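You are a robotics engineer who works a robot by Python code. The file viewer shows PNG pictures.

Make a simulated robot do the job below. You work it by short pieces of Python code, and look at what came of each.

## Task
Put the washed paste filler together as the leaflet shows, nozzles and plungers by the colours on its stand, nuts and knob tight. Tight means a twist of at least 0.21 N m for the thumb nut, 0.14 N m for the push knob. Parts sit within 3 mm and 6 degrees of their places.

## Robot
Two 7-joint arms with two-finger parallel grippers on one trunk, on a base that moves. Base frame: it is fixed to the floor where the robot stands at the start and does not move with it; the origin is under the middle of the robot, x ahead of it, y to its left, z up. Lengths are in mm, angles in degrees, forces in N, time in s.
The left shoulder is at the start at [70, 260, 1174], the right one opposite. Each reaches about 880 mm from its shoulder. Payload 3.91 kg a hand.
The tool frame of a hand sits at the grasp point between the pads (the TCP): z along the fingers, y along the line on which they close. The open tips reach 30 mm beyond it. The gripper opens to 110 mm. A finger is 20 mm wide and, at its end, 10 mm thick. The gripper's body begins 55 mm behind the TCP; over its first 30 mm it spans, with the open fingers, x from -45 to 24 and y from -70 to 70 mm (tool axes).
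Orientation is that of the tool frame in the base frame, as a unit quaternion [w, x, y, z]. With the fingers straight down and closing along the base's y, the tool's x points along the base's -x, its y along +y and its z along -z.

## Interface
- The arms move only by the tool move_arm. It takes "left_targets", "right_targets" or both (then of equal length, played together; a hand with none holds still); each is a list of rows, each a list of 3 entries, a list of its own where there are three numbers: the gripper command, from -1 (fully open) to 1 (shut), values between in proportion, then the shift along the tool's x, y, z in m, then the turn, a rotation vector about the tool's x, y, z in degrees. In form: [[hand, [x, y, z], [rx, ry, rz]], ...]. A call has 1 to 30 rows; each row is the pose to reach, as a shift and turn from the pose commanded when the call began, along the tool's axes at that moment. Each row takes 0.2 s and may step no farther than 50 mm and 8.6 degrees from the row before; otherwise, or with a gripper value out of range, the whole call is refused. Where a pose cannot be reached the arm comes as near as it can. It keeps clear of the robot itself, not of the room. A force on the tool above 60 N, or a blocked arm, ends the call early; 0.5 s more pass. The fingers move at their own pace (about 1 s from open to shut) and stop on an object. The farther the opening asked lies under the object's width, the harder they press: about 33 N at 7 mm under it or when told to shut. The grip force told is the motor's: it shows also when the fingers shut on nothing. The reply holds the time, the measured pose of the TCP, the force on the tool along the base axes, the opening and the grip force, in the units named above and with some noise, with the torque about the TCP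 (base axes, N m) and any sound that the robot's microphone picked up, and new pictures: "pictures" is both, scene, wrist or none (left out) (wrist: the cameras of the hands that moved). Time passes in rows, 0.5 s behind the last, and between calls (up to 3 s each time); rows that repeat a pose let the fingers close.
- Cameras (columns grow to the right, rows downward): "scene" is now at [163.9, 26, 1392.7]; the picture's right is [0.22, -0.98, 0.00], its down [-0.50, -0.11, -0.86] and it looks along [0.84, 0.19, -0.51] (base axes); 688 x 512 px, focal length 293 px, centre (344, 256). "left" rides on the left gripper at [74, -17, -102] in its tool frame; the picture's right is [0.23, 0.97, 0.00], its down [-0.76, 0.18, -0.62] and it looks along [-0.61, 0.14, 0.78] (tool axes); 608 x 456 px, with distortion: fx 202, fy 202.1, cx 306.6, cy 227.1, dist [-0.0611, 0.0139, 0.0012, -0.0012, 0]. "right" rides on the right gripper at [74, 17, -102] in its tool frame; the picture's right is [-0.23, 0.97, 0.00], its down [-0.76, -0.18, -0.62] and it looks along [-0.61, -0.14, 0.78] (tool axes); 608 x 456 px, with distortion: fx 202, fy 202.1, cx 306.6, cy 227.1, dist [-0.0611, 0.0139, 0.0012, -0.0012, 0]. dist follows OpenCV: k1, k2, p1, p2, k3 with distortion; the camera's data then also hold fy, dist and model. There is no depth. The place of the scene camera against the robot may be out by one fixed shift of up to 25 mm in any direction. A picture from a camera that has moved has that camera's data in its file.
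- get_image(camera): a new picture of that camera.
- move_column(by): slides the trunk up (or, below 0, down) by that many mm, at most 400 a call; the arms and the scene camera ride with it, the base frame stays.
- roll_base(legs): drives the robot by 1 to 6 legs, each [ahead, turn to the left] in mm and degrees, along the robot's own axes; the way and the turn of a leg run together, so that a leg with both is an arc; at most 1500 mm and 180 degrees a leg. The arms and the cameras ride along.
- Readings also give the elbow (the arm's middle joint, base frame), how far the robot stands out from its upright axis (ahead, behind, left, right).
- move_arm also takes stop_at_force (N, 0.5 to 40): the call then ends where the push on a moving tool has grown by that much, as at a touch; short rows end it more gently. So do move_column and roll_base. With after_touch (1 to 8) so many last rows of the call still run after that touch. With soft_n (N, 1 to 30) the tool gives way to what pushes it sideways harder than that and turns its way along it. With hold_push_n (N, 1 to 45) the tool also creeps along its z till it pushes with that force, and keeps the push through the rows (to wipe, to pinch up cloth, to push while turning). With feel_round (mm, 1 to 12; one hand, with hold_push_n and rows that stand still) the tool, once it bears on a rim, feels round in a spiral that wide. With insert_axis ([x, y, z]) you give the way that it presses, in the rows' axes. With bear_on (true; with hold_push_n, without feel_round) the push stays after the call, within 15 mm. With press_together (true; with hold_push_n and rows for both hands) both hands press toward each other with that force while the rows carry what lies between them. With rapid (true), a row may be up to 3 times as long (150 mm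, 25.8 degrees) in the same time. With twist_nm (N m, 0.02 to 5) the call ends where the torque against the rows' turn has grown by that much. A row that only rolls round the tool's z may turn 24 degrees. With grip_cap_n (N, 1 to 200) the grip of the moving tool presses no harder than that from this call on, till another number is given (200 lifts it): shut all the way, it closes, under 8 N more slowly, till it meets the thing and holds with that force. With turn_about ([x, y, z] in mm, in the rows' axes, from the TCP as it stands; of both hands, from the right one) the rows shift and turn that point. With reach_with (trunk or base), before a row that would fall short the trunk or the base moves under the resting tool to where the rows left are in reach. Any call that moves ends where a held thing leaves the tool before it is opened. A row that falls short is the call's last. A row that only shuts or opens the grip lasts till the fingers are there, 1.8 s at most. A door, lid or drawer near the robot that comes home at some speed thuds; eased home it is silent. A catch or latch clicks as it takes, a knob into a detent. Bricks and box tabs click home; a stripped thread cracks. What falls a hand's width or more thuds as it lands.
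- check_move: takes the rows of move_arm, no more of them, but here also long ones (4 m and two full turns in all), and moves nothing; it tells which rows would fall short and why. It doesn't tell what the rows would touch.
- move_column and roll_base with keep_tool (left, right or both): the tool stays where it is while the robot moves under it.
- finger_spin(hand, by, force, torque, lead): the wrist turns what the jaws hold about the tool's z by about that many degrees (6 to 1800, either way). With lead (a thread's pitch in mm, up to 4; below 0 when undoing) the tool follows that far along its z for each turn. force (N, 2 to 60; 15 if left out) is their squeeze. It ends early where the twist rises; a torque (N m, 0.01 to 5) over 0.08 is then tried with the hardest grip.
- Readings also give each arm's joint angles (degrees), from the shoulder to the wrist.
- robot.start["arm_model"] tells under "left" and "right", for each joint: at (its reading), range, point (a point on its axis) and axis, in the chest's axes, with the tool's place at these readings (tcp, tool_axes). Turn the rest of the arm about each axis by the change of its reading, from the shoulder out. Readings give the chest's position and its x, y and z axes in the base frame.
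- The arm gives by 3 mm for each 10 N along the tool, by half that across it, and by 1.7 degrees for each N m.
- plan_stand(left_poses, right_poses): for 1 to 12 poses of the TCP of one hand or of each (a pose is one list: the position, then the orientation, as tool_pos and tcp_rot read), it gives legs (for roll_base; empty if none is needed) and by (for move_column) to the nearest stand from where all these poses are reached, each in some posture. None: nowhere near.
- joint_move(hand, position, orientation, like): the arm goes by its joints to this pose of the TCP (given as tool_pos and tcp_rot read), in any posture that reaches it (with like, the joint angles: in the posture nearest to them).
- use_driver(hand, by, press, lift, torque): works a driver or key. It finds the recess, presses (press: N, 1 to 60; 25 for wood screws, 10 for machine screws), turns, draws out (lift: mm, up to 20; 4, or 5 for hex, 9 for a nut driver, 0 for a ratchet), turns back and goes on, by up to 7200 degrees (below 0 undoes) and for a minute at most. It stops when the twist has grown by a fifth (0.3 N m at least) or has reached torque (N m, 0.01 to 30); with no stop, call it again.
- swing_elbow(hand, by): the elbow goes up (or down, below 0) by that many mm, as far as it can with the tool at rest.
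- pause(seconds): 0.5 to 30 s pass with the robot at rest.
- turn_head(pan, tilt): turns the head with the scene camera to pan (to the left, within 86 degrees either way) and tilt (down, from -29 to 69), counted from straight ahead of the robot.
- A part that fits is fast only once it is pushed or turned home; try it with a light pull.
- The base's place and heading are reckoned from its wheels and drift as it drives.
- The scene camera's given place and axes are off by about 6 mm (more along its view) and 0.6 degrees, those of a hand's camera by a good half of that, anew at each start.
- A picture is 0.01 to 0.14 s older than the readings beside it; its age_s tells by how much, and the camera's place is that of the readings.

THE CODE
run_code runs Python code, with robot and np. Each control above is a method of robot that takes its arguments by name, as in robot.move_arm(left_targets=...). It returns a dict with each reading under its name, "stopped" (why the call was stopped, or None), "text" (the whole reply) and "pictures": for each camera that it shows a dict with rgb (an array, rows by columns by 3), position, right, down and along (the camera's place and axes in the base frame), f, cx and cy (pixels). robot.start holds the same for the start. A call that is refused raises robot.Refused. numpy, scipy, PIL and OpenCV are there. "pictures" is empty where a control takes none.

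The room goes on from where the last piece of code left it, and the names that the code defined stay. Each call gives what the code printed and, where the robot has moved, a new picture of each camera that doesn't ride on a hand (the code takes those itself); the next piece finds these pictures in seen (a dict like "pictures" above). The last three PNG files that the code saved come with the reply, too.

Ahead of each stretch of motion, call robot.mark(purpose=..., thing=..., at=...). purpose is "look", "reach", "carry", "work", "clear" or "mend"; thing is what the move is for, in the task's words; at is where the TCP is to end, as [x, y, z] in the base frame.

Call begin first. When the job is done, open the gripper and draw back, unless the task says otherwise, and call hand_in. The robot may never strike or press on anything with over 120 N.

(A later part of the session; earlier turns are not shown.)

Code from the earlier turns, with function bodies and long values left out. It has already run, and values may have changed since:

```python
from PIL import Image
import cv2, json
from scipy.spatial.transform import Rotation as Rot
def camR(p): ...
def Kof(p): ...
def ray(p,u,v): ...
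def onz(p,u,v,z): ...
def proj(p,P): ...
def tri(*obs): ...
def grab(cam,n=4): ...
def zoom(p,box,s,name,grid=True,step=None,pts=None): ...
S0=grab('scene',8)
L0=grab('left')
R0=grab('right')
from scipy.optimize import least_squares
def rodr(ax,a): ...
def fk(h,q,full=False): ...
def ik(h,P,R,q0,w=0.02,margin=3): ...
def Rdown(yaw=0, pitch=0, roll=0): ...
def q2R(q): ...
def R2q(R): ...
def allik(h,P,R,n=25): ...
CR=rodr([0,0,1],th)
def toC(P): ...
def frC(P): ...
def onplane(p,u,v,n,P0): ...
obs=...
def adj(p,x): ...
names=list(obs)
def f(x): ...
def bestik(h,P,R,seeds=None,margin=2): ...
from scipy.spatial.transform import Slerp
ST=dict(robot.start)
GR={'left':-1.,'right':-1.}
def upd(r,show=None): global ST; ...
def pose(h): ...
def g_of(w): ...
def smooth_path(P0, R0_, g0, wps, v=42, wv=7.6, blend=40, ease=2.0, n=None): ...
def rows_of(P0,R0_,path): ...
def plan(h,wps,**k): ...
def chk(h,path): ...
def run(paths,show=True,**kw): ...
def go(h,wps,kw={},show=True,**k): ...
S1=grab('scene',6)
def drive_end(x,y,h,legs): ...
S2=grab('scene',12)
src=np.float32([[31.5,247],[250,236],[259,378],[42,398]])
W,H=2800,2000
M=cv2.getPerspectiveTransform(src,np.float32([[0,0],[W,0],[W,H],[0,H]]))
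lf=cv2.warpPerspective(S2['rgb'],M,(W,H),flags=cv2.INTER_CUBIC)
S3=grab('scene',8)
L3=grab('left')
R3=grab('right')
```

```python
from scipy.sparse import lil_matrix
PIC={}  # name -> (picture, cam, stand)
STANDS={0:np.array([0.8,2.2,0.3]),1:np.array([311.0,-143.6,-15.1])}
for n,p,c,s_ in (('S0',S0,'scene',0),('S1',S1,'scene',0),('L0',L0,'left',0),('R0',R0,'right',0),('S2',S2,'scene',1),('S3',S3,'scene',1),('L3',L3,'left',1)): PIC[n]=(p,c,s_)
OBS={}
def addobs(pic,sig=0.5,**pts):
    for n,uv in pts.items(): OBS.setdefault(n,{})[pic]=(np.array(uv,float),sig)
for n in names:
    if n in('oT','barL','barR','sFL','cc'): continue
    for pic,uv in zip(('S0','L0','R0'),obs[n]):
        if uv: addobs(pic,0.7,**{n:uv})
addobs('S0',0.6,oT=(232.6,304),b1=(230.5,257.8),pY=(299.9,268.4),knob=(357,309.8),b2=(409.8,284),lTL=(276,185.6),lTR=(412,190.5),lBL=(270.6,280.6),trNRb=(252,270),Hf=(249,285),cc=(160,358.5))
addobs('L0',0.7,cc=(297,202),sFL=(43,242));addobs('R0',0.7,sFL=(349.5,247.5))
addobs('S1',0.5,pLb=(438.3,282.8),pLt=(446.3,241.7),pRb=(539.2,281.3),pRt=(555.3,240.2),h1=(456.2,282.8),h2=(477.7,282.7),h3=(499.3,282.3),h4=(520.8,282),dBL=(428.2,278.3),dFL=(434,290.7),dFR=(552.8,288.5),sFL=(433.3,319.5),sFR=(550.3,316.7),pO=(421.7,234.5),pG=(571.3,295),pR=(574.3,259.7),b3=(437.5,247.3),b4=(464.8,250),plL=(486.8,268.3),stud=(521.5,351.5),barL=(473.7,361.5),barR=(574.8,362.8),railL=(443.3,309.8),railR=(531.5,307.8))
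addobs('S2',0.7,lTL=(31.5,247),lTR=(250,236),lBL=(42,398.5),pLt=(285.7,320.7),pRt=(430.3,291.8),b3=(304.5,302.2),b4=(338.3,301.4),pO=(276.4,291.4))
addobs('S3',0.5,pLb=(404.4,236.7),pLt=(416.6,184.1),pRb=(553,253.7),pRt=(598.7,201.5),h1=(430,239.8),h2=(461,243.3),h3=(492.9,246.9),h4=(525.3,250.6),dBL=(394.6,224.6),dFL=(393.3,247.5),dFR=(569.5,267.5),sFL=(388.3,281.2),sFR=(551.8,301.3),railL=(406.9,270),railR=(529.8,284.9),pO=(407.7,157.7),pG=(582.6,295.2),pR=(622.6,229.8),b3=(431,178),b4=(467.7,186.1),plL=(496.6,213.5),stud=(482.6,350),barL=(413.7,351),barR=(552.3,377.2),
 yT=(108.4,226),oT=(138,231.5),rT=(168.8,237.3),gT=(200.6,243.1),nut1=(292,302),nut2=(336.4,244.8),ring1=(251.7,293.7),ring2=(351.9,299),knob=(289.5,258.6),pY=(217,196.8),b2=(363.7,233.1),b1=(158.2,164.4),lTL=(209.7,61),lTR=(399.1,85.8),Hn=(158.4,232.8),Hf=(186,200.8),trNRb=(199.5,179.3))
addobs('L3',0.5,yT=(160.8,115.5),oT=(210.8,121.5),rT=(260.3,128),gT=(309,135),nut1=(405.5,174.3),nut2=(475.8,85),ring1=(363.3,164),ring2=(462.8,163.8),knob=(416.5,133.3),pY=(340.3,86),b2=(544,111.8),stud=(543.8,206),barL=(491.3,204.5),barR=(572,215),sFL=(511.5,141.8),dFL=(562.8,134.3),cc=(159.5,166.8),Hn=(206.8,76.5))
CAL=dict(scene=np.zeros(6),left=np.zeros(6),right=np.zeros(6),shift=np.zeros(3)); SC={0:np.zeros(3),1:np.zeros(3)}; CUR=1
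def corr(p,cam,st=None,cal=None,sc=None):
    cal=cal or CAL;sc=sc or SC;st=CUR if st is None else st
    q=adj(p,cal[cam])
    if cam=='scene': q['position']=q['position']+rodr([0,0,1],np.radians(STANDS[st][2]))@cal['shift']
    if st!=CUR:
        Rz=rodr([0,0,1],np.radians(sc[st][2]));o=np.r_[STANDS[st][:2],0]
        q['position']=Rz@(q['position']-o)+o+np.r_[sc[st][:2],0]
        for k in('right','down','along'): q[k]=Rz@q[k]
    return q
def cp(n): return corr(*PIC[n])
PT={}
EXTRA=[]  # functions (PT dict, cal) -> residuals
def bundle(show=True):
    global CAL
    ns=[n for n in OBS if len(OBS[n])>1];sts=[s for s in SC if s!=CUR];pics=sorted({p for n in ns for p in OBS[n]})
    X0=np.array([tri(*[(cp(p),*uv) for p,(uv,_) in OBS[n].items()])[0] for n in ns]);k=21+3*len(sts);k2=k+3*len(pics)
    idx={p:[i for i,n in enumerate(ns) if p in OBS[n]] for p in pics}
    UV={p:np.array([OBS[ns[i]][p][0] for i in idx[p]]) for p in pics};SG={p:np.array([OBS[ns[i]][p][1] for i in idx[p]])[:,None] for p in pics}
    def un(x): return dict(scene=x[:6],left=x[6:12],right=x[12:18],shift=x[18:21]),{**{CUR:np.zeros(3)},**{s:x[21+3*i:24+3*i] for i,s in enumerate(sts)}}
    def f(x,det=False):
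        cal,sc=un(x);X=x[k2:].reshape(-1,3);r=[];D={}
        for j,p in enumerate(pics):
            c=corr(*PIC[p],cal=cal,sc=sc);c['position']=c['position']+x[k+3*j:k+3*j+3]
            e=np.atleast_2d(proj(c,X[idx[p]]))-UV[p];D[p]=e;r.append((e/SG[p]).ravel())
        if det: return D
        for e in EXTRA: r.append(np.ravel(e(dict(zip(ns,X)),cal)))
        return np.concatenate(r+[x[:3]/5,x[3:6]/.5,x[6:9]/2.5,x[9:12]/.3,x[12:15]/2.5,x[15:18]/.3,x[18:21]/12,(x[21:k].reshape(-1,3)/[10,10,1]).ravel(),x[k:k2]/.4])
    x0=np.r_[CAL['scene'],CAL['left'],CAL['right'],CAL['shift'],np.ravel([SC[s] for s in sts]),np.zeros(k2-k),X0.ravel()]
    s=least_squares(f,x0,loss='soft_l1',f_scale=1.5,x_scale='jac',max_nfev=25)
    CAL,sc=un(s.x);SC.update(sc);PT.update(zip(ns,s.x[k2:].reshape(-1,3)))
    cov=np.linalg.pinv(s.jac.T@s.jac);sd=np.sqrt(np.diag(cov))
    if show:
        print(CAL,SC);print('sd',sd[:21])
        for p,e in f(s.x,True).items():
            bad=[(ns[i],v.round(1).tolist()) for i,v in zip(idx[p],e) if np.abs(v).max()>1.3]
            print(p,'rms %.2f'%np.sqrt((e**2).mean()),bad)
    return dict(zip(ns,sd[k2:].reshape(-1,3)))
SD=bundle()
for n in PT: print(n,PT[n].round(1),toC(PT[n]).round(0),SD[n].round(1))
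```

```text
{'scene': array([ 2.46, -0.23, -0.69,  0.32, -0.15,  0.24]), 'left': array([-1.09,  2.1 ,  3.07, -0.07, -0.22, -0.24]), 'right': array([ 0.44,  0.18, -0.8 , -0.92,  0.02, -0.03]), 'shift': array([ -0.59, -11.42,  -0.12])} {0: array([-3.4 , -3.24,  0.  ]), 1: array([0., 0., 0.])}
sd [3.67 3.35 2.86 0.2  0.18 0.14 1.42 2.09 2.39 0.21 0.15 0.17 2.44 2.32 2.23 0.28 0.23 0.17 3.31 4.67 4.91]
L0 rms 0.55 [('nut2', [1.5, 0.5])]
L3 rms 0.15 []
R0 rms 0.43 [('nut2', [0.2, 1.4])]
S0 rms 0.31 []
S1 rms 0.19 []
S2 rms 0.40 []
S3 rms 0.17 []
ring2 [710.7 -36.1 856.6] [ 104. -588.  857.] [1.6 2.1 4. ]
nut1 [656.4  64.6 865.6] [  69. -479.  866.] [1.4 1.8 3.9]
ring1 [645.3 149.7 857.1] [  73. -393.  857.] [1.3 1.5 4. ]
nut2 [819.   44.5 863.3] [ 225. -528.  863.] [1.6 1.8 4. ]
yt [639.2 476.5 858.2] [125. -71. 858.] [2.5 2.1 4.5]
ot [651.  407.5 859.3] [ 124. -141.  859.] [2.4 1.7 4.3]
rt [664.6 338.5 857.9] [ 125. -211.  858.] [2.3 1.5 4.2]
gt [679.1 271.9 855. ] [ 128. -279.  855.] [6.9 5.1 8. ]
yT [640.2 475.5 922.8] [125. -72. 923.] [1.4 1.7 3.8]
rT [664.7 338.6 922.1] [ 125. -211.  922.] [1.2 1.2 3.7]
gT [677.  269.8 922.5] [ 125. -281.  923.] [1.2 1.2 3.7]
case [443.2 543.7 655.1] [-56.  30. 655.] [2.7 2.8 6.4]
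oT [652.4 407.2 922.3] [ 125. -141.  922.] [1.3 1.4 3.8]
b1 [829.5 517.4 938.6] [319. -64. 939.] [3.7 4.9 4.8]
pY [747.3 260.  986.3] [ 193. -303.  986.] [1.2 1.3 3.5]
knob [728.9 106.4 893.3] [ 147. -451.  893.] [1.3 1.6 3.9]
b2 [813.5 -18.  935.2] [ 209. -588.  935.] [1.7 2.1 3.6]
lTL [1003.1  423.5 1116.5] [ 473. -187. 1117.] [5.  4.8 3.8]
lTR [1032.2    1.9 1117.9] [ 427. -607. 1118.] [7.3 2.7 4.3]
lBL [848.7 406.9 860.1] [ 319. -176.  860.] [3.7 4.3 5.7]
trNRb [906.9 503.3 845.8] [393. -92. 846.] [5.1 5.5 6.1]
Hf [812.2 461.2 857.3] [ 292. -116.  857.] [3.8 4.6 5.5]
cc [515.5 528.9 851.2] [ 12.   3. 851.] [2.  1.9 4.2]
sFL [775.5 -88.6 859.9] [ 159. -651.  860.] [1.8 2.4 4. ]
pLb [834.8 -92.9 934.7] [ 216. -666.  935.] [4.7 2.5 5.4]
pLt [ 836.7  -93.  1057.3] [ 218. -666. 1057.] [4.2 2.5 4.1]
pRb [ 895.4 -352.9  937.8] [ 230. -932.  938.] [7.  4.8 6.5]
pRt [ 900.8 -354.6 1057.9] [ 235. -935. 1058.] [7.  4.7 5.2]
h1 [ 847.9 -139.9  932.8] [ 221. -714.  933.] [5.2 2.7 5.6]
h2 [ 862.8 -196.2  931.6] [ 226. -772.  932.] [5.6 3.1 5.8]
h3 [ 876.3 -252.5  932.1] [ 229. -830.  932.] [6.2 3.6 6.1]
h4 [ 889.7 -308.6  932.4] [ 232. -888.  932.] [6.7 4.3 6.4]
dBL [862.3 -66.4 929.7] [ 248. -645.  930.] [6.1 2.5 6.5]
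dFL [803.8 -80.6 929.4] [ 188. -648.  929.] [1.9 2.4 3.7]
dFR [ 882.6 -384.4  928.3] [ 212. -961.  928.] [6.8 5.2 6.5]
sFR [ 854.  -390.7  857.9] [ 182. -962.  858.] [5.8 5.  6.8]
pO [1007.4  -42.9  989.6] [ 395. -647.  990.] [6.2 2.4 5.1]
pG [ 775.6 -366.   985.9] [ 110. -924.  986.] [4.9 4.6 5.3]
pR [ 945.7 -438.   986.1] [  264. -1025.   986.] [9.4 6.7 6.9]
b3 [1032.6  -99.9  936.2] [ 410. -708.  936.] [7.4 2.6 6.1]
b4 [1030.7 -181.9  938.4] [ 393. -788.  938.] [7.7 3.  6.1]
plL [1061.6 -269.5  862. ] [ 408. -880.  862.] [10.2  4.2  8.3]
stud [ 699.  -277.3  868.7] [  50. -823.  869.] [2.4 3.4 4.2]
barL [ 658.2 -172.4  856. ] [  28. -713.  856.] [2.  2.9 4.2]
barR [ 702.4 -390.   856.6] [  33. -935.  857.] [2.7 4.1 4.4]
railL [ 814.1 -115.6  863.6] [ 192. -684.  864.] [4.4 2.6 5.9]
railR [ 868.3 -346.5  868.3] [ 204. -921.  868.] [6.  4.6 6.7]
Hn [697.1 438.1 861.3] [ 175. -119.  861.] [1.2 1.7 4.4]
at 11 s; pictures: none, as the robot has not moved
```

```python
c=cp('S0')
for z in (862,870): print([toC(onz(c,*uv,z)).round(0) for uv in ((238.8,264.5),(253.8,266.2),(267.4,235.6))])
# hand geometry in the tool frame from the left camera
def camtool(h,cal=True):
    s=1 if h=='left' else -1
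    p={'left':L0,'right':R0}[h];P=np.array(robot.start[h+'_tool_pos']);R=q2R(robot.start[h+'_tcp_rot'])
    q=dict(p);q['position']=np.array([74,-17*s,-102.])
    for k in('right','down','along'): q[k]=R.T@np.array(p[k])
    return adj(q,CAL[h]) if cal else q
ct=camtool('left')
for uv in ((148,242),(102,297),(470,293),(500,346)): print('housing',onplane(ct,*uv,[1,0,0],[24,0,0]))
for uv in ((230.5,168.5),(230.5,192),(197,247),(386.5,202),(374.5,221)): print('finger',onplane(ct,*uv,[0,1,0],[0,-55 if uv[0]<300 else 55,0]))
def RC(yaw=0,pitch=0,roll=0,spin=0):
    # counter-frame orientation: pitch>0 fingers point into the counter, roll>0 fingers point left, then spin about the vertical before tilting (180: camera on the far side)
    return CR@Rot.from_euler('ZYX',[yaw,-pitch,roll],degrees=True).as_matrix()@rodr([0,0,1],np.radians(spin))@np.diag([-1.,1,-1])
def chestT():
    return np.array(ST['chest position']),np.array(ST['chest axes']).T
def sim(h,path,every=3):
    c,A=chestT();q=np.array(ST[h+'_joint angles']);
    for i,(P,R,g) in enumerate(path):
        q,e=ik(h,A.T@(P-c),A.T@R,q,w=0.02,margin=2)
        if i%every==0 or i==len(path)-1 or e>1:
            pts=fk(h,q,True)[2];print(i,toC(P).round(0),'err %.1f'%e,q.round(0),'elbow',toC(A@pts[3]+c).round(0),'j5',toC(A@pts[4]+c).round(0))
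print(toC(pose('left')[0]),pose('left')[1],RC(spin=180))
pl=plan('left',[(frC([300,-95,1065]),RC(pitch=18,spin=180),g_of(80)),(frC([440,-85,985]),RC(pitch=30,spin=180),g_of(80))],v=35)
sim('left',pl+[(frC([500,-95,885]),RC(pitch=30,spin=180),0)]);print(chk('left',pl+[(frC([500,-95,885]),RC(pitch=30,spin=180),0)]))
```

```text
[array([402., -45., 862.]), array([ 393., -100.,  862.]), array([625., -83., 862.])]
[array([390., -51., 870.]), array([ 381., -105.,  870.]), array([609., -89., 870.])]
housing [ 24.   -52.04 -61.3 ]
housing [ 24.   -51.67 -78.46]
housing [ 24.    52.39 -62.  ]
housing [ 24.    49.95 -79.63]
finger [  7.98 -55.    25.51]
finger [-10.06 -55.    25.59]
finger [ -9.78 -55.   -30.41]
finger [ 9.31 55.   22.23]
finger [-9.83 55.   24.28]
[ 128.42 -279.56 1130.3 ] [[ 1.    0.09  0.  ]
 [ 0.09 -1.   -0.  ]
 [ 0.    0.   -1.  ]] [[ 0.98  0.18  0.  ]
 [ 0.18 -0.98  0.  ]
 [ 0.    0.   -1.  ]]
0 [ 134. -274. 1128.] err 0.0 [ 22. 133. -12. 133. -70.  38. -33.] elbow [ -79. -137. 1422.] j5 [  89. -295. 1379.]
3 [ 193. -211. 1106.] err 0.0 [ 24. 129. -23. 121. -69.  28. -46.] elbow [ -65. -118. 1393.] j5 [ 136. -234. 1360.]
6 [ 257. -142. 1081.] err 0.0 [ 23. 123. -31. 105. -65.  21. -58.] elbow [ -44. -104. 1363.] j5 [ 181. -164. 1333.]
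9 [ 328.  -94. 1049.] err 0.0 [ 17. 115. -31.  89. -57.  17. -66.] elbow [  -4.  -97. 1325.] j5 [ 227. -115. 1293.]
12 [ 412.  -87. 1001.] err 0.0 [ -5. 107. -15.  75. -47.  14. -70.] elbow [  53. -107. 1277.] j5 [ 283. -104. 1233.]
15 [500. -95. 885.] err 3.0 [-64. 117.  -1.  54.  -3.  24. -42.] elbow [ 160. -188. 1223.] j5 [ 347. -117. 1101.]
every row is in reach
at 11 s; pictures: scene
```

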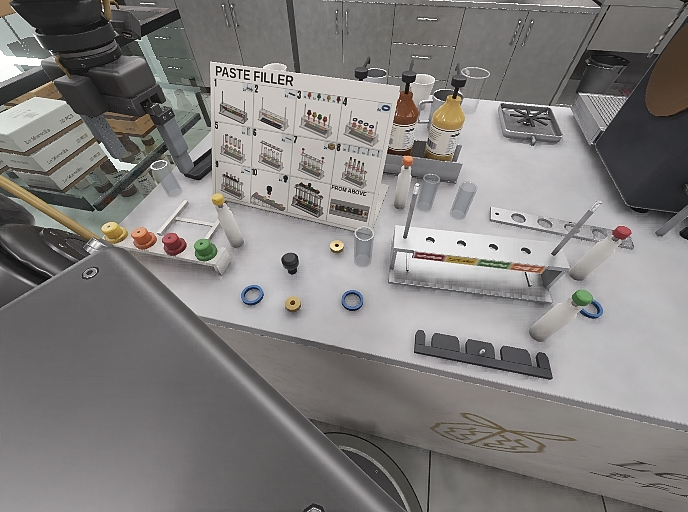

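```python
pl=plan('left',[(frC([300,-90,1065]),RC(yaw=-5,pitch=18,spin=180),g_of(80)),(frC([440,-92,985]),RC(yaw=-10,pitch=30,spin=180),g_of(70))],v=35)
robot.mark(purpose='reach',thing='drip tray',at=pl[-1][0].round().tolist())
r=run({'left':pl},stop_at_force=None) if False else run({'left':pl})
print(toC(r['left_elbow']),toC(r['left_tool_pos']),r['chest position'])
def snap(name,cam,n=4):
    p=grab(cam,n);PIC[name]=(p,cam,CUR);globals()[name]=p;return p
snap('L4','left');snap('S4','scene')
zoom(L4,(0,0,608,330),3,'a.png')
```

```text
left pos [954.6, 511.0, 983.3] F [0.3, -0.1, 0.1] T [-0.01, 0.0, 0.03] w 70.3 g 0.2 q [-19, 106, -4, 68, -42, 20, -80]
  t 14.7 stopped: None ["left joints allow a turn about the tool's z of: [170.0, -270.0]"]
[  72.15 -116.82 1261.2 ] [441.18 -92.59 983.3 ] [309.6, -146.5, 1174.8]
at 15 s; pictures: scene, a.png
```

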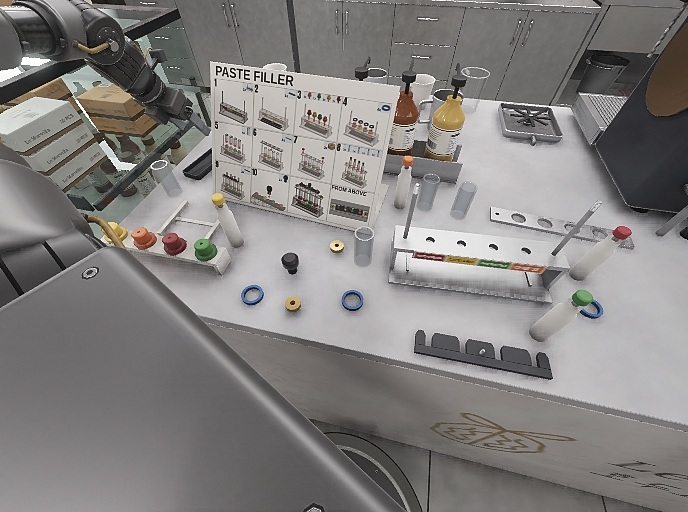

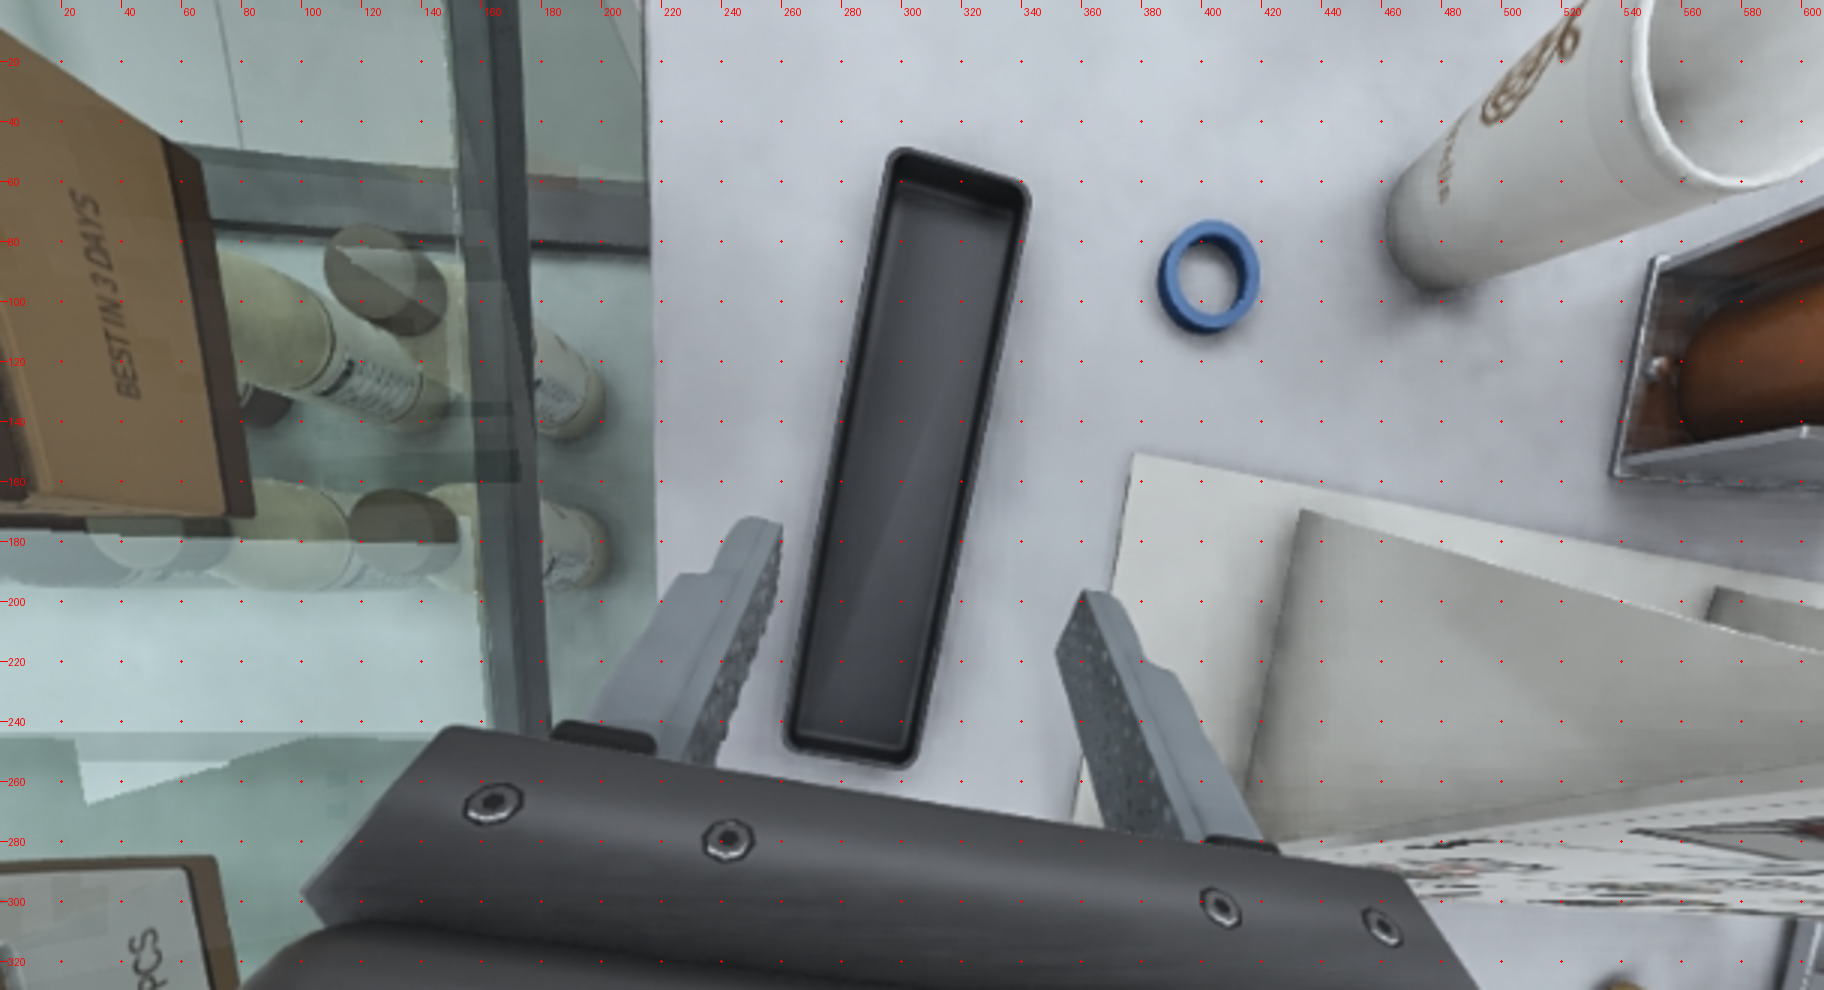

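```python
zoom(L4,(250,35,480,265),7,'a.png')
c=cp('L4')
for n,uv,z in (('ring4',(403,90.5),858),('trFL',(296.5,47.5),868),('trFR',(344.5,61.5),868),('trNL',(259.5,250),868),('trNR',(304.5,256.5),868),('footBL',(377.5,150),855),('strut',(433,169),855),('cup',(484,78),852),('caddy',(535.5,158),852),('edge',(217,60),852),('edge',(218,190),852)):
    print(n,toC(onz(c,*uv,z)).round(1))
print(toC(c['position']))
```

```text
ring4 [ 584.5 -218.4  858. ]
trFL [611.6 -86.3 868. ]
trFR [ 602.8 -140.2  868. ]
trNL [386.3 -47.  868. ]
trNR [ 378.  -101.4  868. ]
footBL [ 511.9 -191.4  855. ]
strut [ 493.2 -272.2  855. ]
cup [ 616.7 -337.5  852. ]
caddy [ 520.3 -444.2  852. ]
edge [601.2   1.8 852. ]
edge [456.1   3.6 852. ]
[ 454.36  -75.31 1105.91]
at 15 s; pictures: a.png
```

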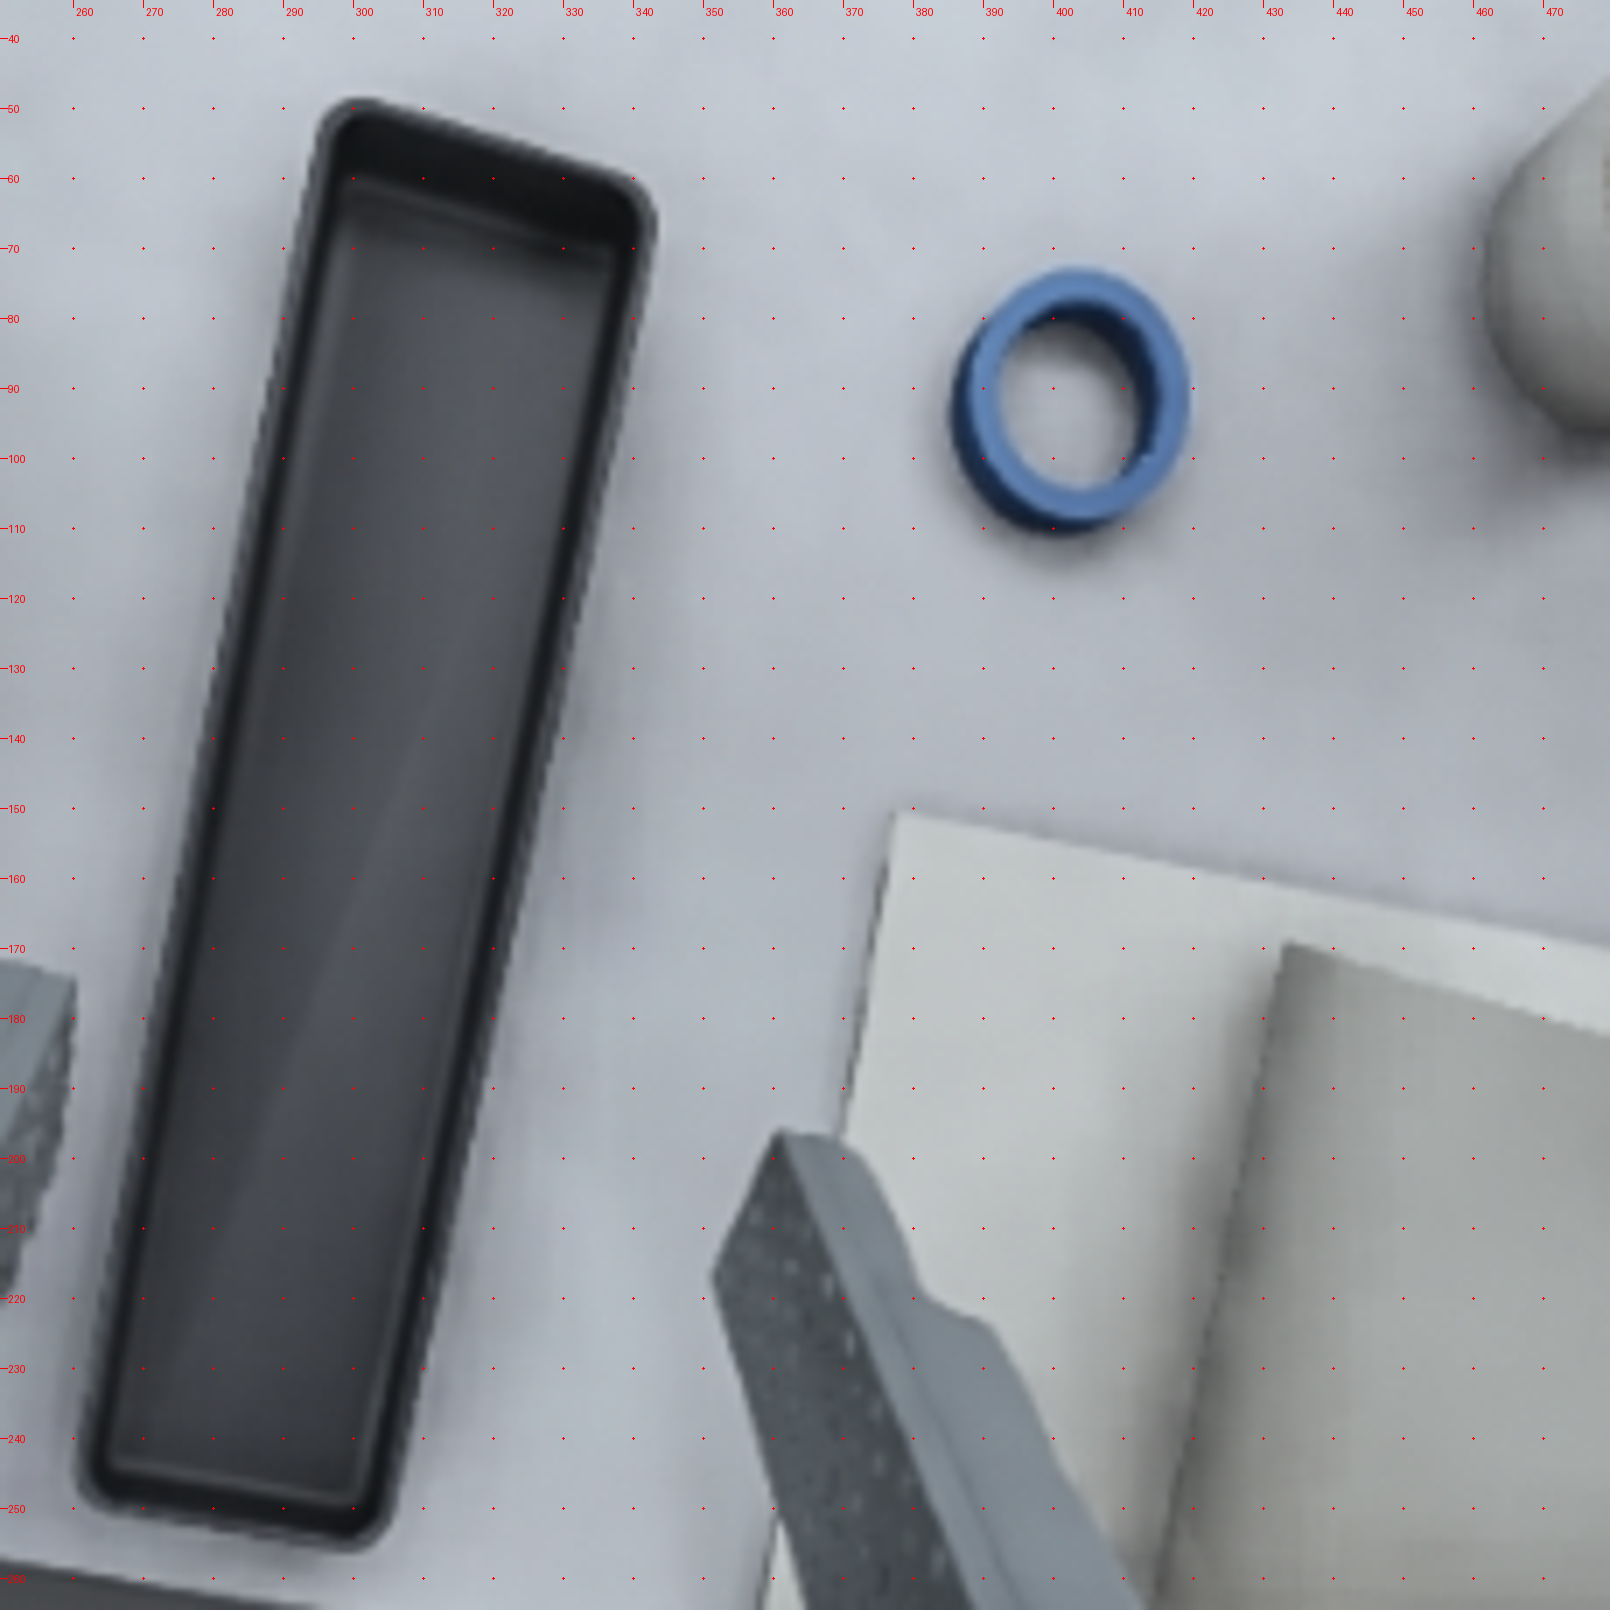

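```python
ct=camtool('left')
for uv in ((360.5,196),(371,199),(381,219),(391,224),(417,279),(401,280),(426,283),(260.5,174),(247,171.5),(238,190),(226,191),(198,238)): print(uv,onplane(ct,*uv,[1,0,0],[10,0,0]).round(1))
print(onplane(ct,351.5,216.5,[1,0,0],[-10,0,0]))
Rg=RC(yaw=-9.8,pitch=20,spin=180)
W=frC([488,-119.2,862])
Pg=W-21*Rg[:,2]
pl=plan('left',[(Pg+[0,0,24],Rg,g_of(26))],v=25)
sim('left',pl+[(Pg,Rg,0)]);print(chk('left',pl+[(Pg,Rg,0)]),toC(Pg))
```

```text
(360.5, 196) [10.  34.4 21.2]
(371, 199) [10.  42.  20.2]
(381, 219) [10.  42.4 -3.1]
(391, 224) [10.  48.  -6.3]
(417, 279) [ 10.   46.9 -46.5]
(401, 280) [ 10.   38.1 -48.4]
(426, 283) [ 10.   50.8 -48.1]
(260.5, 174) [ 10.  -34.7  22.3]
(247, 171.5) [ 10.  -43.4  21.9]
(238, 190) [ 10.  -42.5  -2.5]
(226, 191) [ 10.  -48.   -5.9]
(198, 238) [ 10.  -47.2 -43.2]
[-10.    35.9   24.38]
0 [444. -94. 978.] err 0.0 [-23. 106.  -2.  67. -40.  21. -79.] elbow [  82. -121. 1260.] j5 [ 308.  -98. 1205.]
3 [ 471. -112.  925.] err 0.0 [-54. 114.   9.  56. -29.  31. -68.] elbow [ 142. -171. 1244.] j5 [ 355. -129. 1157.]
6 [ 481. -118.  882.] err 3.8 [-64. 121.  -4.  54.  -6.  35. -48.] elbow [ 171. -204. 1231.] j5 [ 359. -132. 1112.]
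every row is in reach [ 480.92 -117.98  881.73]
at 15 s; pictures: scene
```

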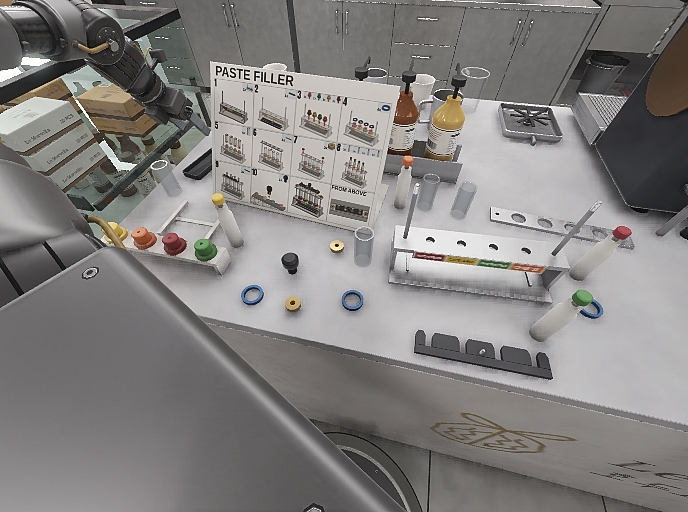

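```python
robot.mark(purpose='reach',thing='drip tray',at=Pg.round().tolist())
r=run({'left':pl})
print(toC(r['left_elbow']),toC(r['left_tool_pos']),r['chest position'],Rot.from_matrix(pose('left')[1]@Rg.T).as_rotvec(degrees=True))
snap('L5','left')
zoom(L5,(120,0,608,330),3.6,'a.png',pts=proj(cp('L5'),[frC(p) for p in ([611.6,-86.3,868],[602.8,-140.2,868],[584.5,-218.4,858],[488,-119.2,868],[511.9,-191.4,855])]))
```

```text
left pos [996.5, 492.7, 905.4] F [0.5, 0.0, -0.5] T [0.02, 0.05, 0.0] w 31.4 g 0.1 q [-62, 117, 12, 52, -27, 34, -66]
  t 16.6 stopped: None ["left joints allow a turn about the tool's z of: [150.0, -240.0]"]
[ 158.83 -188.51 1232.3 ] [ 479.17 -118.02  905.4 ] [309.5, -146.4, 1174.8] [ 0.07 -0.17 -0.15]
at 17 s; pictures: scene, a.png
```

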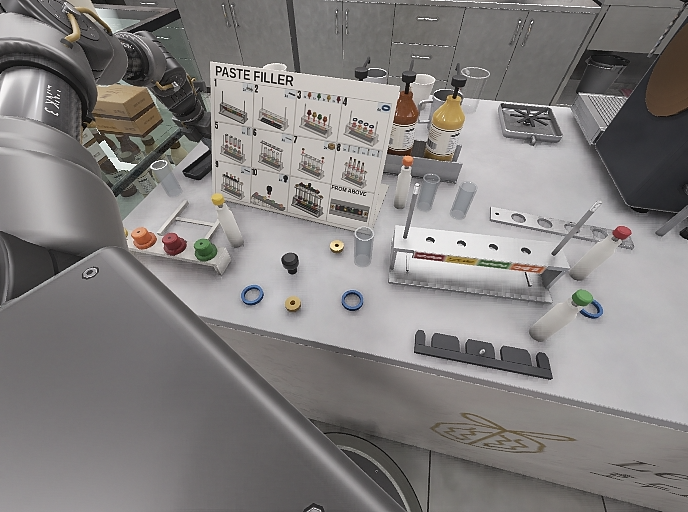

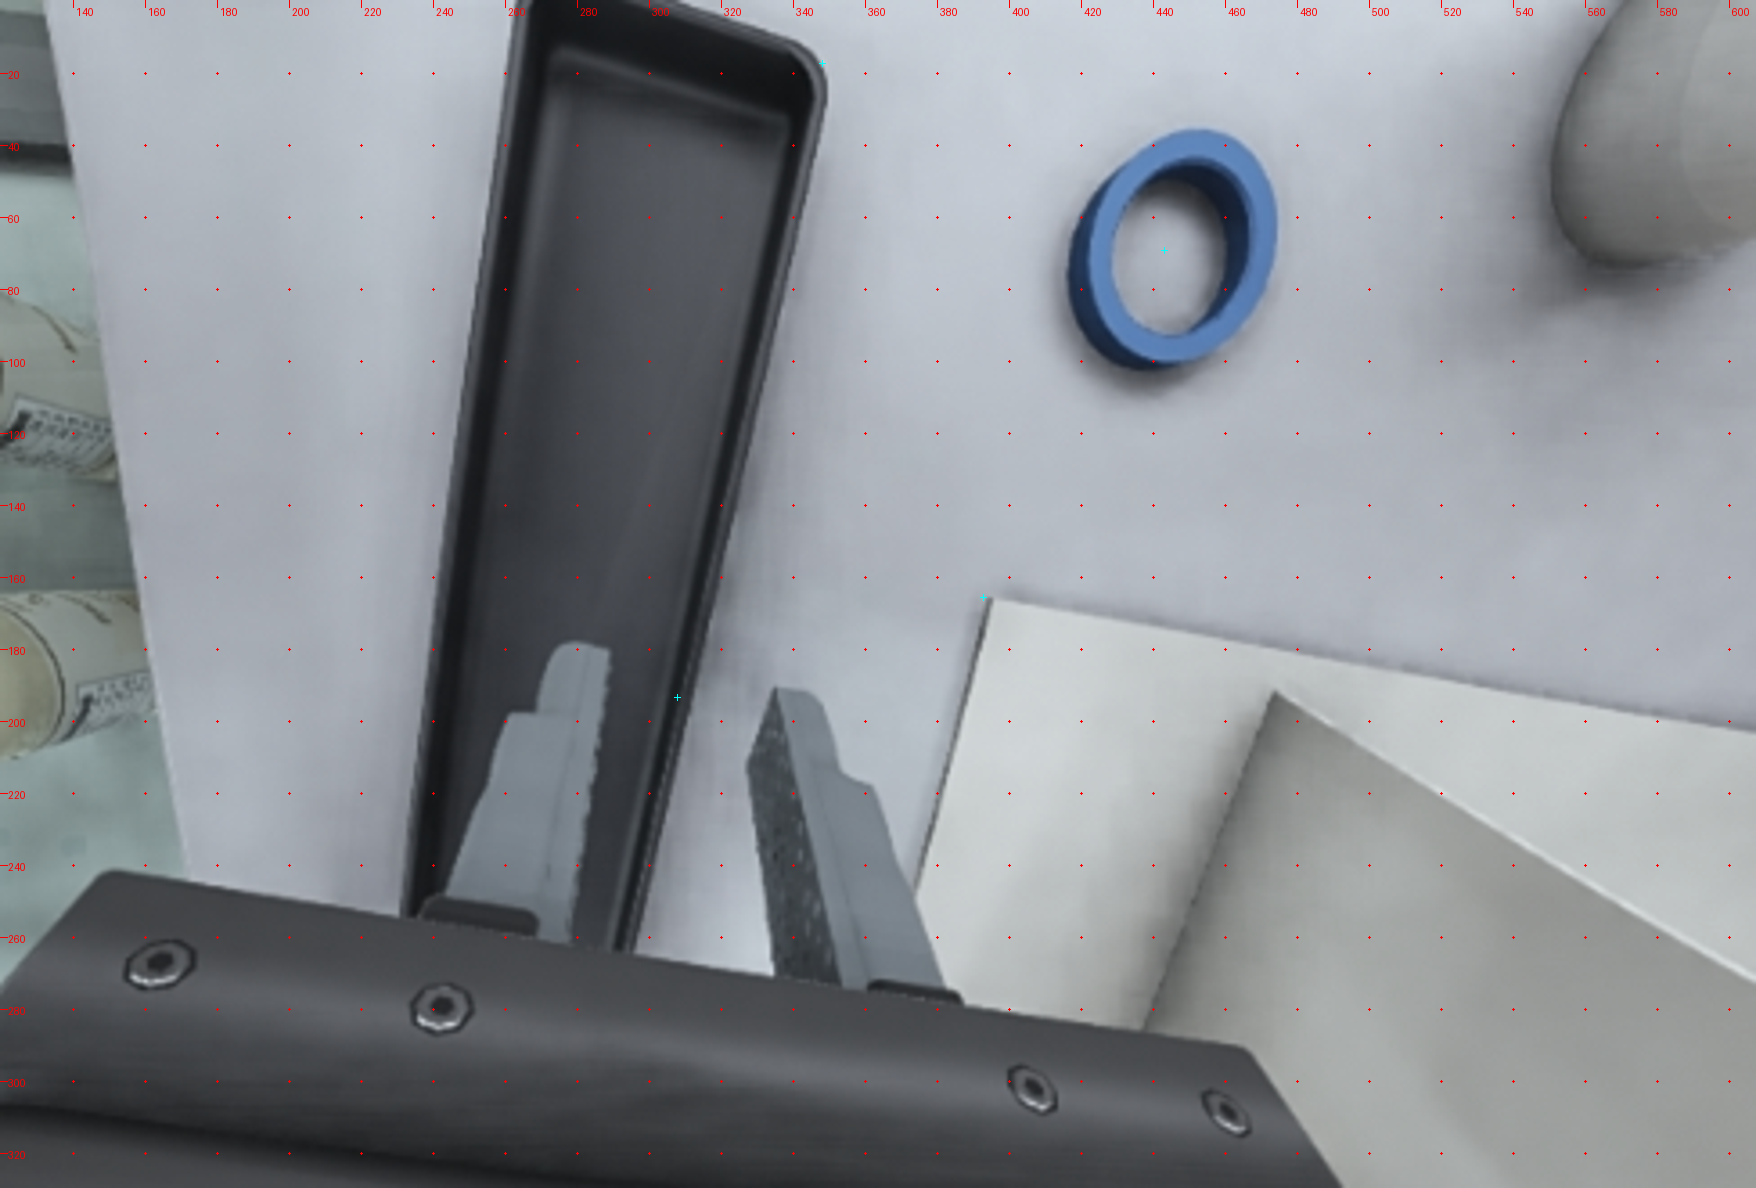

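```python
def line(h,P1,R1=None,g=None,step=3.,fast=None):
    P0,R0_=pose(h);P1=np.array(P1,float);R1=R0_ if R1 is None else R1;g=GR[h] if g is None else g
    n=max(1,int(np.ceil(np.linalg.norm(P1-P0)/step)));sl=Slerp([0,1],Rot.from_matrix([R0_,R1]))
    return [(P0+(P1-P0)*(i+1)/n,sl((i+1)/n).as_matrix(),g) for i in range(n)]
def seg(P0,P1,R,g,step):
    P0=np.array(P0,float);P1=np.array(P1,float);n=max(1,int(np.ceil(np.linalg.norm(P1-P0)/step)))
    return [(P0+(P1-P0)*(i+1)/n,R,g) for i in range(n)]
Pm=np.r_[Pg[:2],889];pl=line('left',Pm,Rg,step=4.5)+seg(Pm,np.r_[Pg[:2],873],Rg,GR['left'],1.6)
r=run({'left':pl},stop_at_force=3)
print(toC(r['left_tool_pos']))
snap('L6','left');zoom(L6,(160,0,520,300),4,'a.png')
```

```text
left pos [998.1, 494.5, 885.5] F [-0.1, 0.7, -0.2] T [0.02, -0.04, -0.01] w 25.7 g 0.2 q [-66, 118, 9, 51, -19, 35, -60]
  t 18.9 stopped: stopped in row 9 (left hand): the force on the tool changed by as much as was asked; the commanded pose now lies on the row's line, as far along as the tool got ["left joints allow a turn about the tool's z of: [140.0, -230.0]", "stopped in row 9 (left hand): the force on the tool changed by as much as was asked; the commanded pose now lies on the row's line, as far along as the tool got"]
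[ 481.07 -116.53  885.5 ]
at 19 s; pictures: scene, a.png
```

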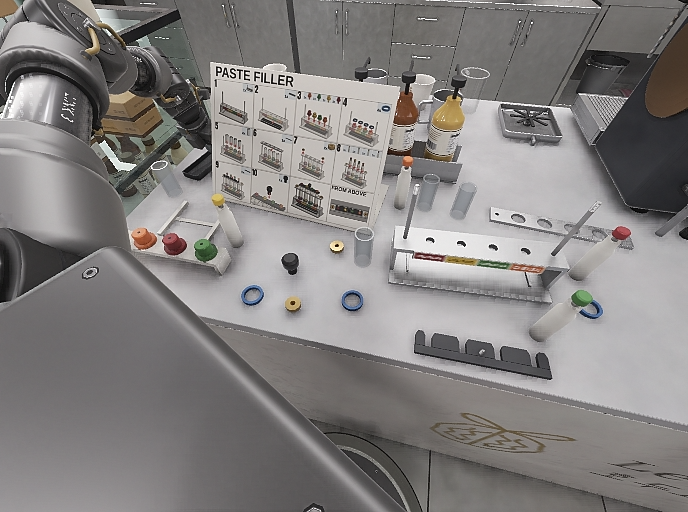

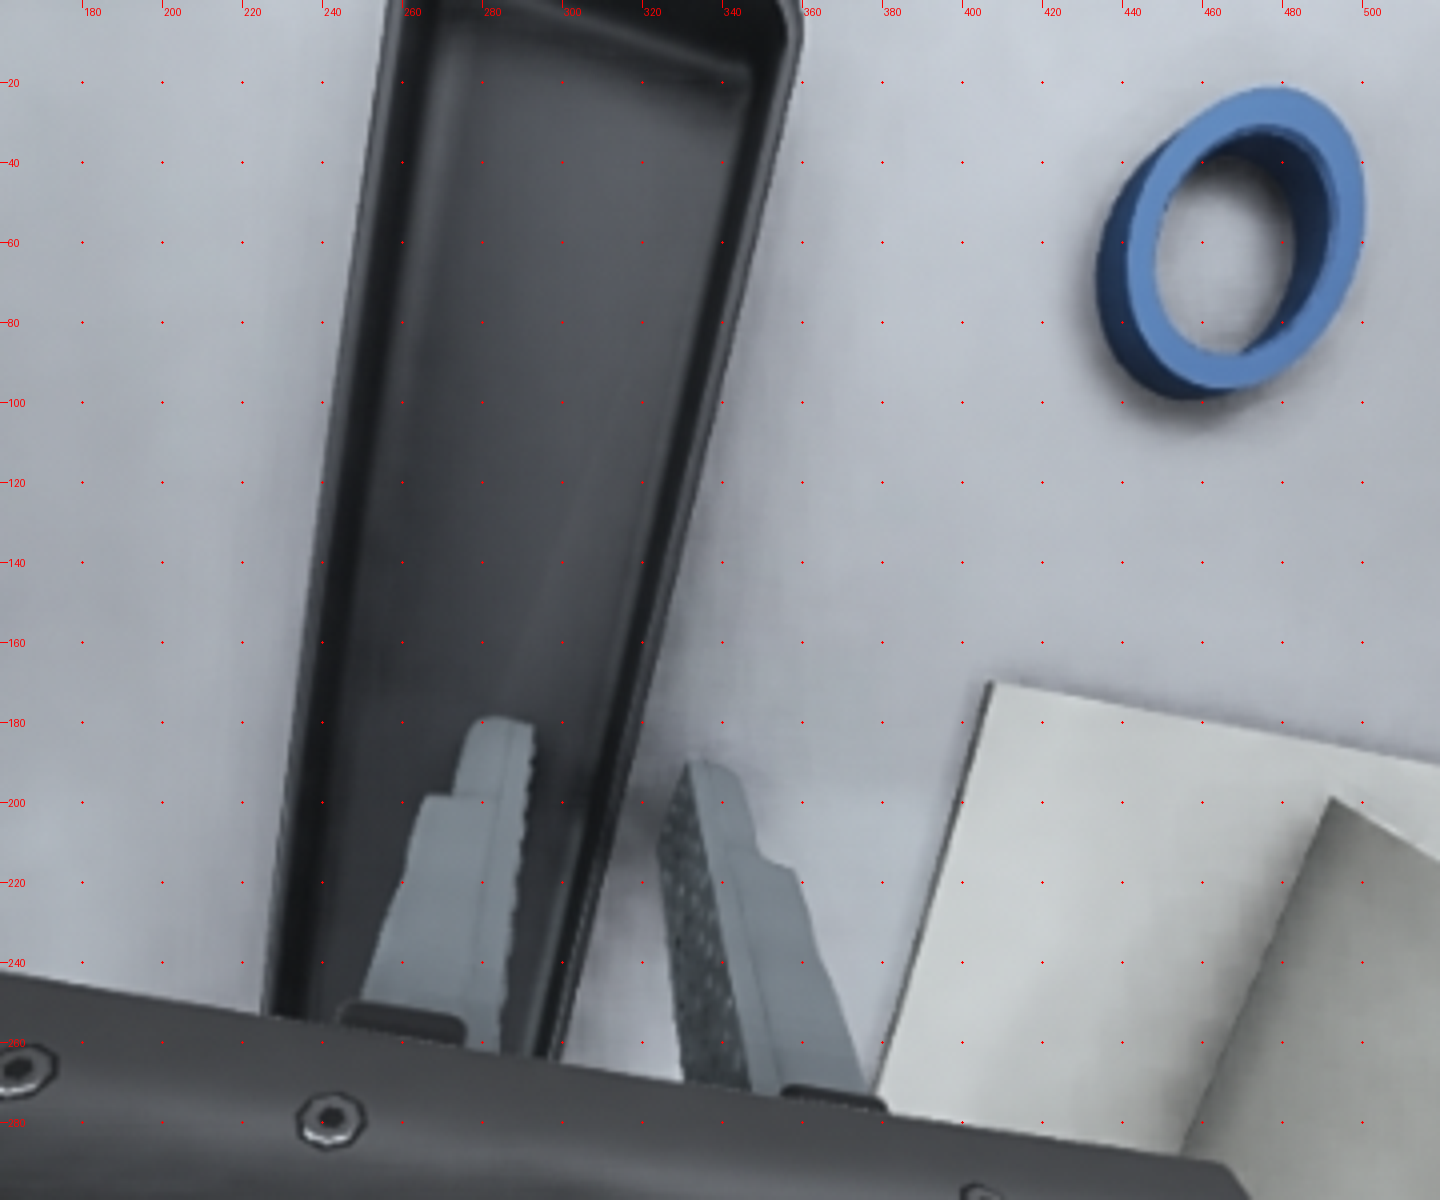

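```python
from scipy.ndimage import map_coordinates, gaussian_filter
def samp(img,uv): return np.stack([map_coordinates(img[...,k],[uv[...,1],uv[...,0]],order=1,mode='nearest') for k in range(img.shape[2])],-1)
def circ(C,r,ang,N=(0,0,1)):
    N=np.array(N,float);N/=np.linalg.norm(N);e1=np.array([1.,0,0])-N*N[0];e1/=np.linalg.norm(e1);e2=np.cross(N,e1)
    return np.array(C)+r*(np.cos(ang)[:,None]*e1+np.sin(ang)[:,None]*e2)
def edge_pts(c,C,r,ang,rng_=2.0,chan=None,sign=0,N=(0,0,1)):
    img=gaussian_filter(c['rgb'].astype(float),(0.6,0.6,0))
    if chan is not None: img=(img@np.array(chan,float))[...,None]
    uv=proj(c,circ(C,r,ang,N));t=proj(c,circ(C,r,ang+.02,N))-proj(c,circ(C,r,ang-.02,N));n=np.c_[t[:,1],-t[:,0]];n/=np.linalg.norm(n,axis=1)[:,None]
    n*=np.sign(((uv-proj(c,C))*n).sum(1))[:,None]
    s=np.arange(-rng_,rng_+.01,.1);Q=uv[:,None]+s[None,:,None]*n[:,None]
    d=samp(img,Q+.5*n[:,None])-samp(img,Q-.5*n[:,None]);g=np.linalg.norm(d,axis=2) if not sign else sign*d[...,0]
    k=g.argmax(1);w=np.clip(g-0.6*g.max(1,keepdims=True),0,None)*(np.abs(s[None]-s[k][:,None])<1.3);sk=(w*s).sum(1)/(w.sum(1)+1e-9)
    H,W_=img.shape[:2]
    ok=(k>0)&(k<len(s)-1)&(g.max(1)>4)&(uv[:,0]>3)&(uv[:,0]<W_-3)&(uv[:,1]>3)&(uv[:,1]<H-3)
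    return (uv+sk[:,None]*n)[ok],n[ok],ang[ok]
def fitc(c,C,rings,free='xyr',rng_=(3,2,1.5),N=(0,0,1),ret=False):
    # rings: list of dict(r,dz,ang,chan,sign); free: x,y,z of the centre, r radii
    C=np.array(C,float);rs=np.array([g['r'] for g in rings],float);Nn=np.array(N,float)
    for rg_ in rng_:
        E=[edge_pts(c,C+Nn*g.get('dz',0),r,np.radians(g.get('ang',np.arange(0,360,4.))),rg_,g.get('chan'),g.get('sign',0),N) for g,r in zip(rings,rs)]
        def un(x): return C+np.array([x[0]*('x' in free),x[1]*('y' in free),x[2]*('z' in free)]),rs+x[3:]*('r' in free)
        def f(x):
            C2,r2=un(x);return np.concatenate([((np.atleast_2d(proj(c,circ(C2+Nn*g.get('dz',0),r,a,N)))-p)*n).sum(1) for g,r,(p,n,a) in zip(rings,r2,E) if len(a)]+[x*1e-3])
        s=least_squares(f,np.zeros(3+len(rings)),loss='cauchy',f_scale=.35);C,rs=un(s.x)
    info=dict(C=C,r=rs,uv=proj(c,C),mad=float(np.median(np.abs(s.fun))),n=[len(e[2]) for e in E],pts=np.vstack([e[0] for e in E]))
    info['out']=np.vstack([proj(c,circ(C+Nn*g.get('dz',0),r,np.radians(np.arange(0,360,15.)),N)) for g,r in zip(rings,rs)])
    return info
def corner(p,u,v,w=3):
    g=cv2.cvtColor(p['rgb'],cv2.COLOR_RGB2GRAY).astype(np.float32);return cv2.cornerSubPix(g,np.float32([[[u,v]]]),(w,w),(-1,-1),(3,40,.01))[0,0]
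for n,uv in (('L4',(403,90.5)),('L5',(448,67.5)),('L6',(470.5,59))):
    c=cp(n);i=fitc(c,onz(c,*uv,860),[dict(r=19.5,chan=[-1,0,1],sign=-1),dict(r=14,chan=[-1,0,1],sign=1)]);print(n,toC(i['C']),i['r'],i['uv'],i['mad'],i['n']);addobs(n,0.3,ring4=i['uv'])
addobs('L4',.5,foot=(377.4,150),strut=(433,169));addobs('L5',.5,foot=(394,165.3),strut=(473.6,191));addobs('L6',.5,foot=(407,169.5),strut=(492.3,198.6))
for n in('S3','L3'):
  for k in('ring1','ring2'):
    c=cp(n);i=fitc(c,PT[k],[dict(r=19.5,chan=[-1,0,1],sign=-1),dict(r=14,chan=[-1,0,1],sign=1)],rng_=(1.5,1.2));print(n,k,toC(i['C']),i['r'],i['uv'],i['mad'])
SD=bundle()
for n in ('ring4','foot','strut','ring1','ring2','cc','sFL','h1','h4'): print(n,toC(PT[n]).round(1),SD[n].round(1))
```

```text
L4 [ 582.87 -218.26  860.  ] [20.94 15.12] [403.72  91.1 ] 0.15019740985597796 [90, 90]
L5 [ 584.08 -221.22  860.  ] [20.89 15.46] [448.18  69.14] 0.2312442748290267 [90, 90]
L6 [ 583.17 -220.42  860.  ] [20.82 15.31] [470.59  61.2 ] 0.2756313589126064 [89, 89]
S3 ring1 [  72.83 -393.06  857.06] [21.84 14.32] [251.7  293.83] 0.13407214351899843
S3 ring2 [ 104.22 -587.64  856.6 ] [21.7  14.53] [351.94 299.21] 0.08800968515504609
L3 ring1 [  72.34 -393.7   857.06] [21.72 14.54] [363.19 164.2 ] 0.09510016739314424
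L3 ring2 [ 103.97 -587.76  856.6 ] [21.82 14.14] [462.54 164.05] 0.2262140890624415
{'scene': array([ 2.58, -0.14, -0.42,  0.28, -0.19,  0.2 ]), 'left': array([-1.62,  0.77,  5.18, -0.01, -0.15, -0.29]), 'right': array([ 0.4 , -0.07, -0.19, -0.86, -0.06, -0.08]), 'shift': array([ -0.39, -11.89,  -1.71])} {0: array([-4.14, -2.84, -0.02]), 1: array([0., 0., 0.])}
sd [3.68 3.35 2.86 0.2  0.18 0.14 1.41 1.88 2.   0.18 0.14 0.17 2.44 2.31 2.15 0.27 0.23 0.17 3.31 4.7  4.76]
L0 rms 0.55 [('nut2', [1.5, 0.6])]
L3 rms 0.15 []
L4 rms 0.19 []
L5 rms 0.21 []
L6 rms 0.11 []
R0 rms 0.43 [('nut2', [0.3, 1.4])]
S0 rms 0.30 []
S1 rms 0.19 []
S2 rms 0.41 []
S3 rms 0.18 []
ring4 [ 581.7 -215.8  863.3] [2.7 2.5 3.9]
foot [ 512.6 -189.7  856.6] [1.5 2.  3.5]
strut [ 494.7 -271.1  855.5] [1.6 2.8 3.1]
ring1 [  72.8 -393.3  854. ] [1.3 1.5 3.5]
ring2 [ 104.6 -588.2  853.3] [1.6 2.1 3.5]
cc [ 11.7   3.1 848.3] [2.  1.9 3.9]
sFL [ 159.3 -651.4  856.6] [1.8 2.4 3.5]
h1 [ 221.6 -714.7  929.7] [5.2 2.7 5.3]
h4 [ 233.2 -888.5  929.3] [6.7 4.3 6.1]
at 19 s; pictures: none, as the robot has not moved
```

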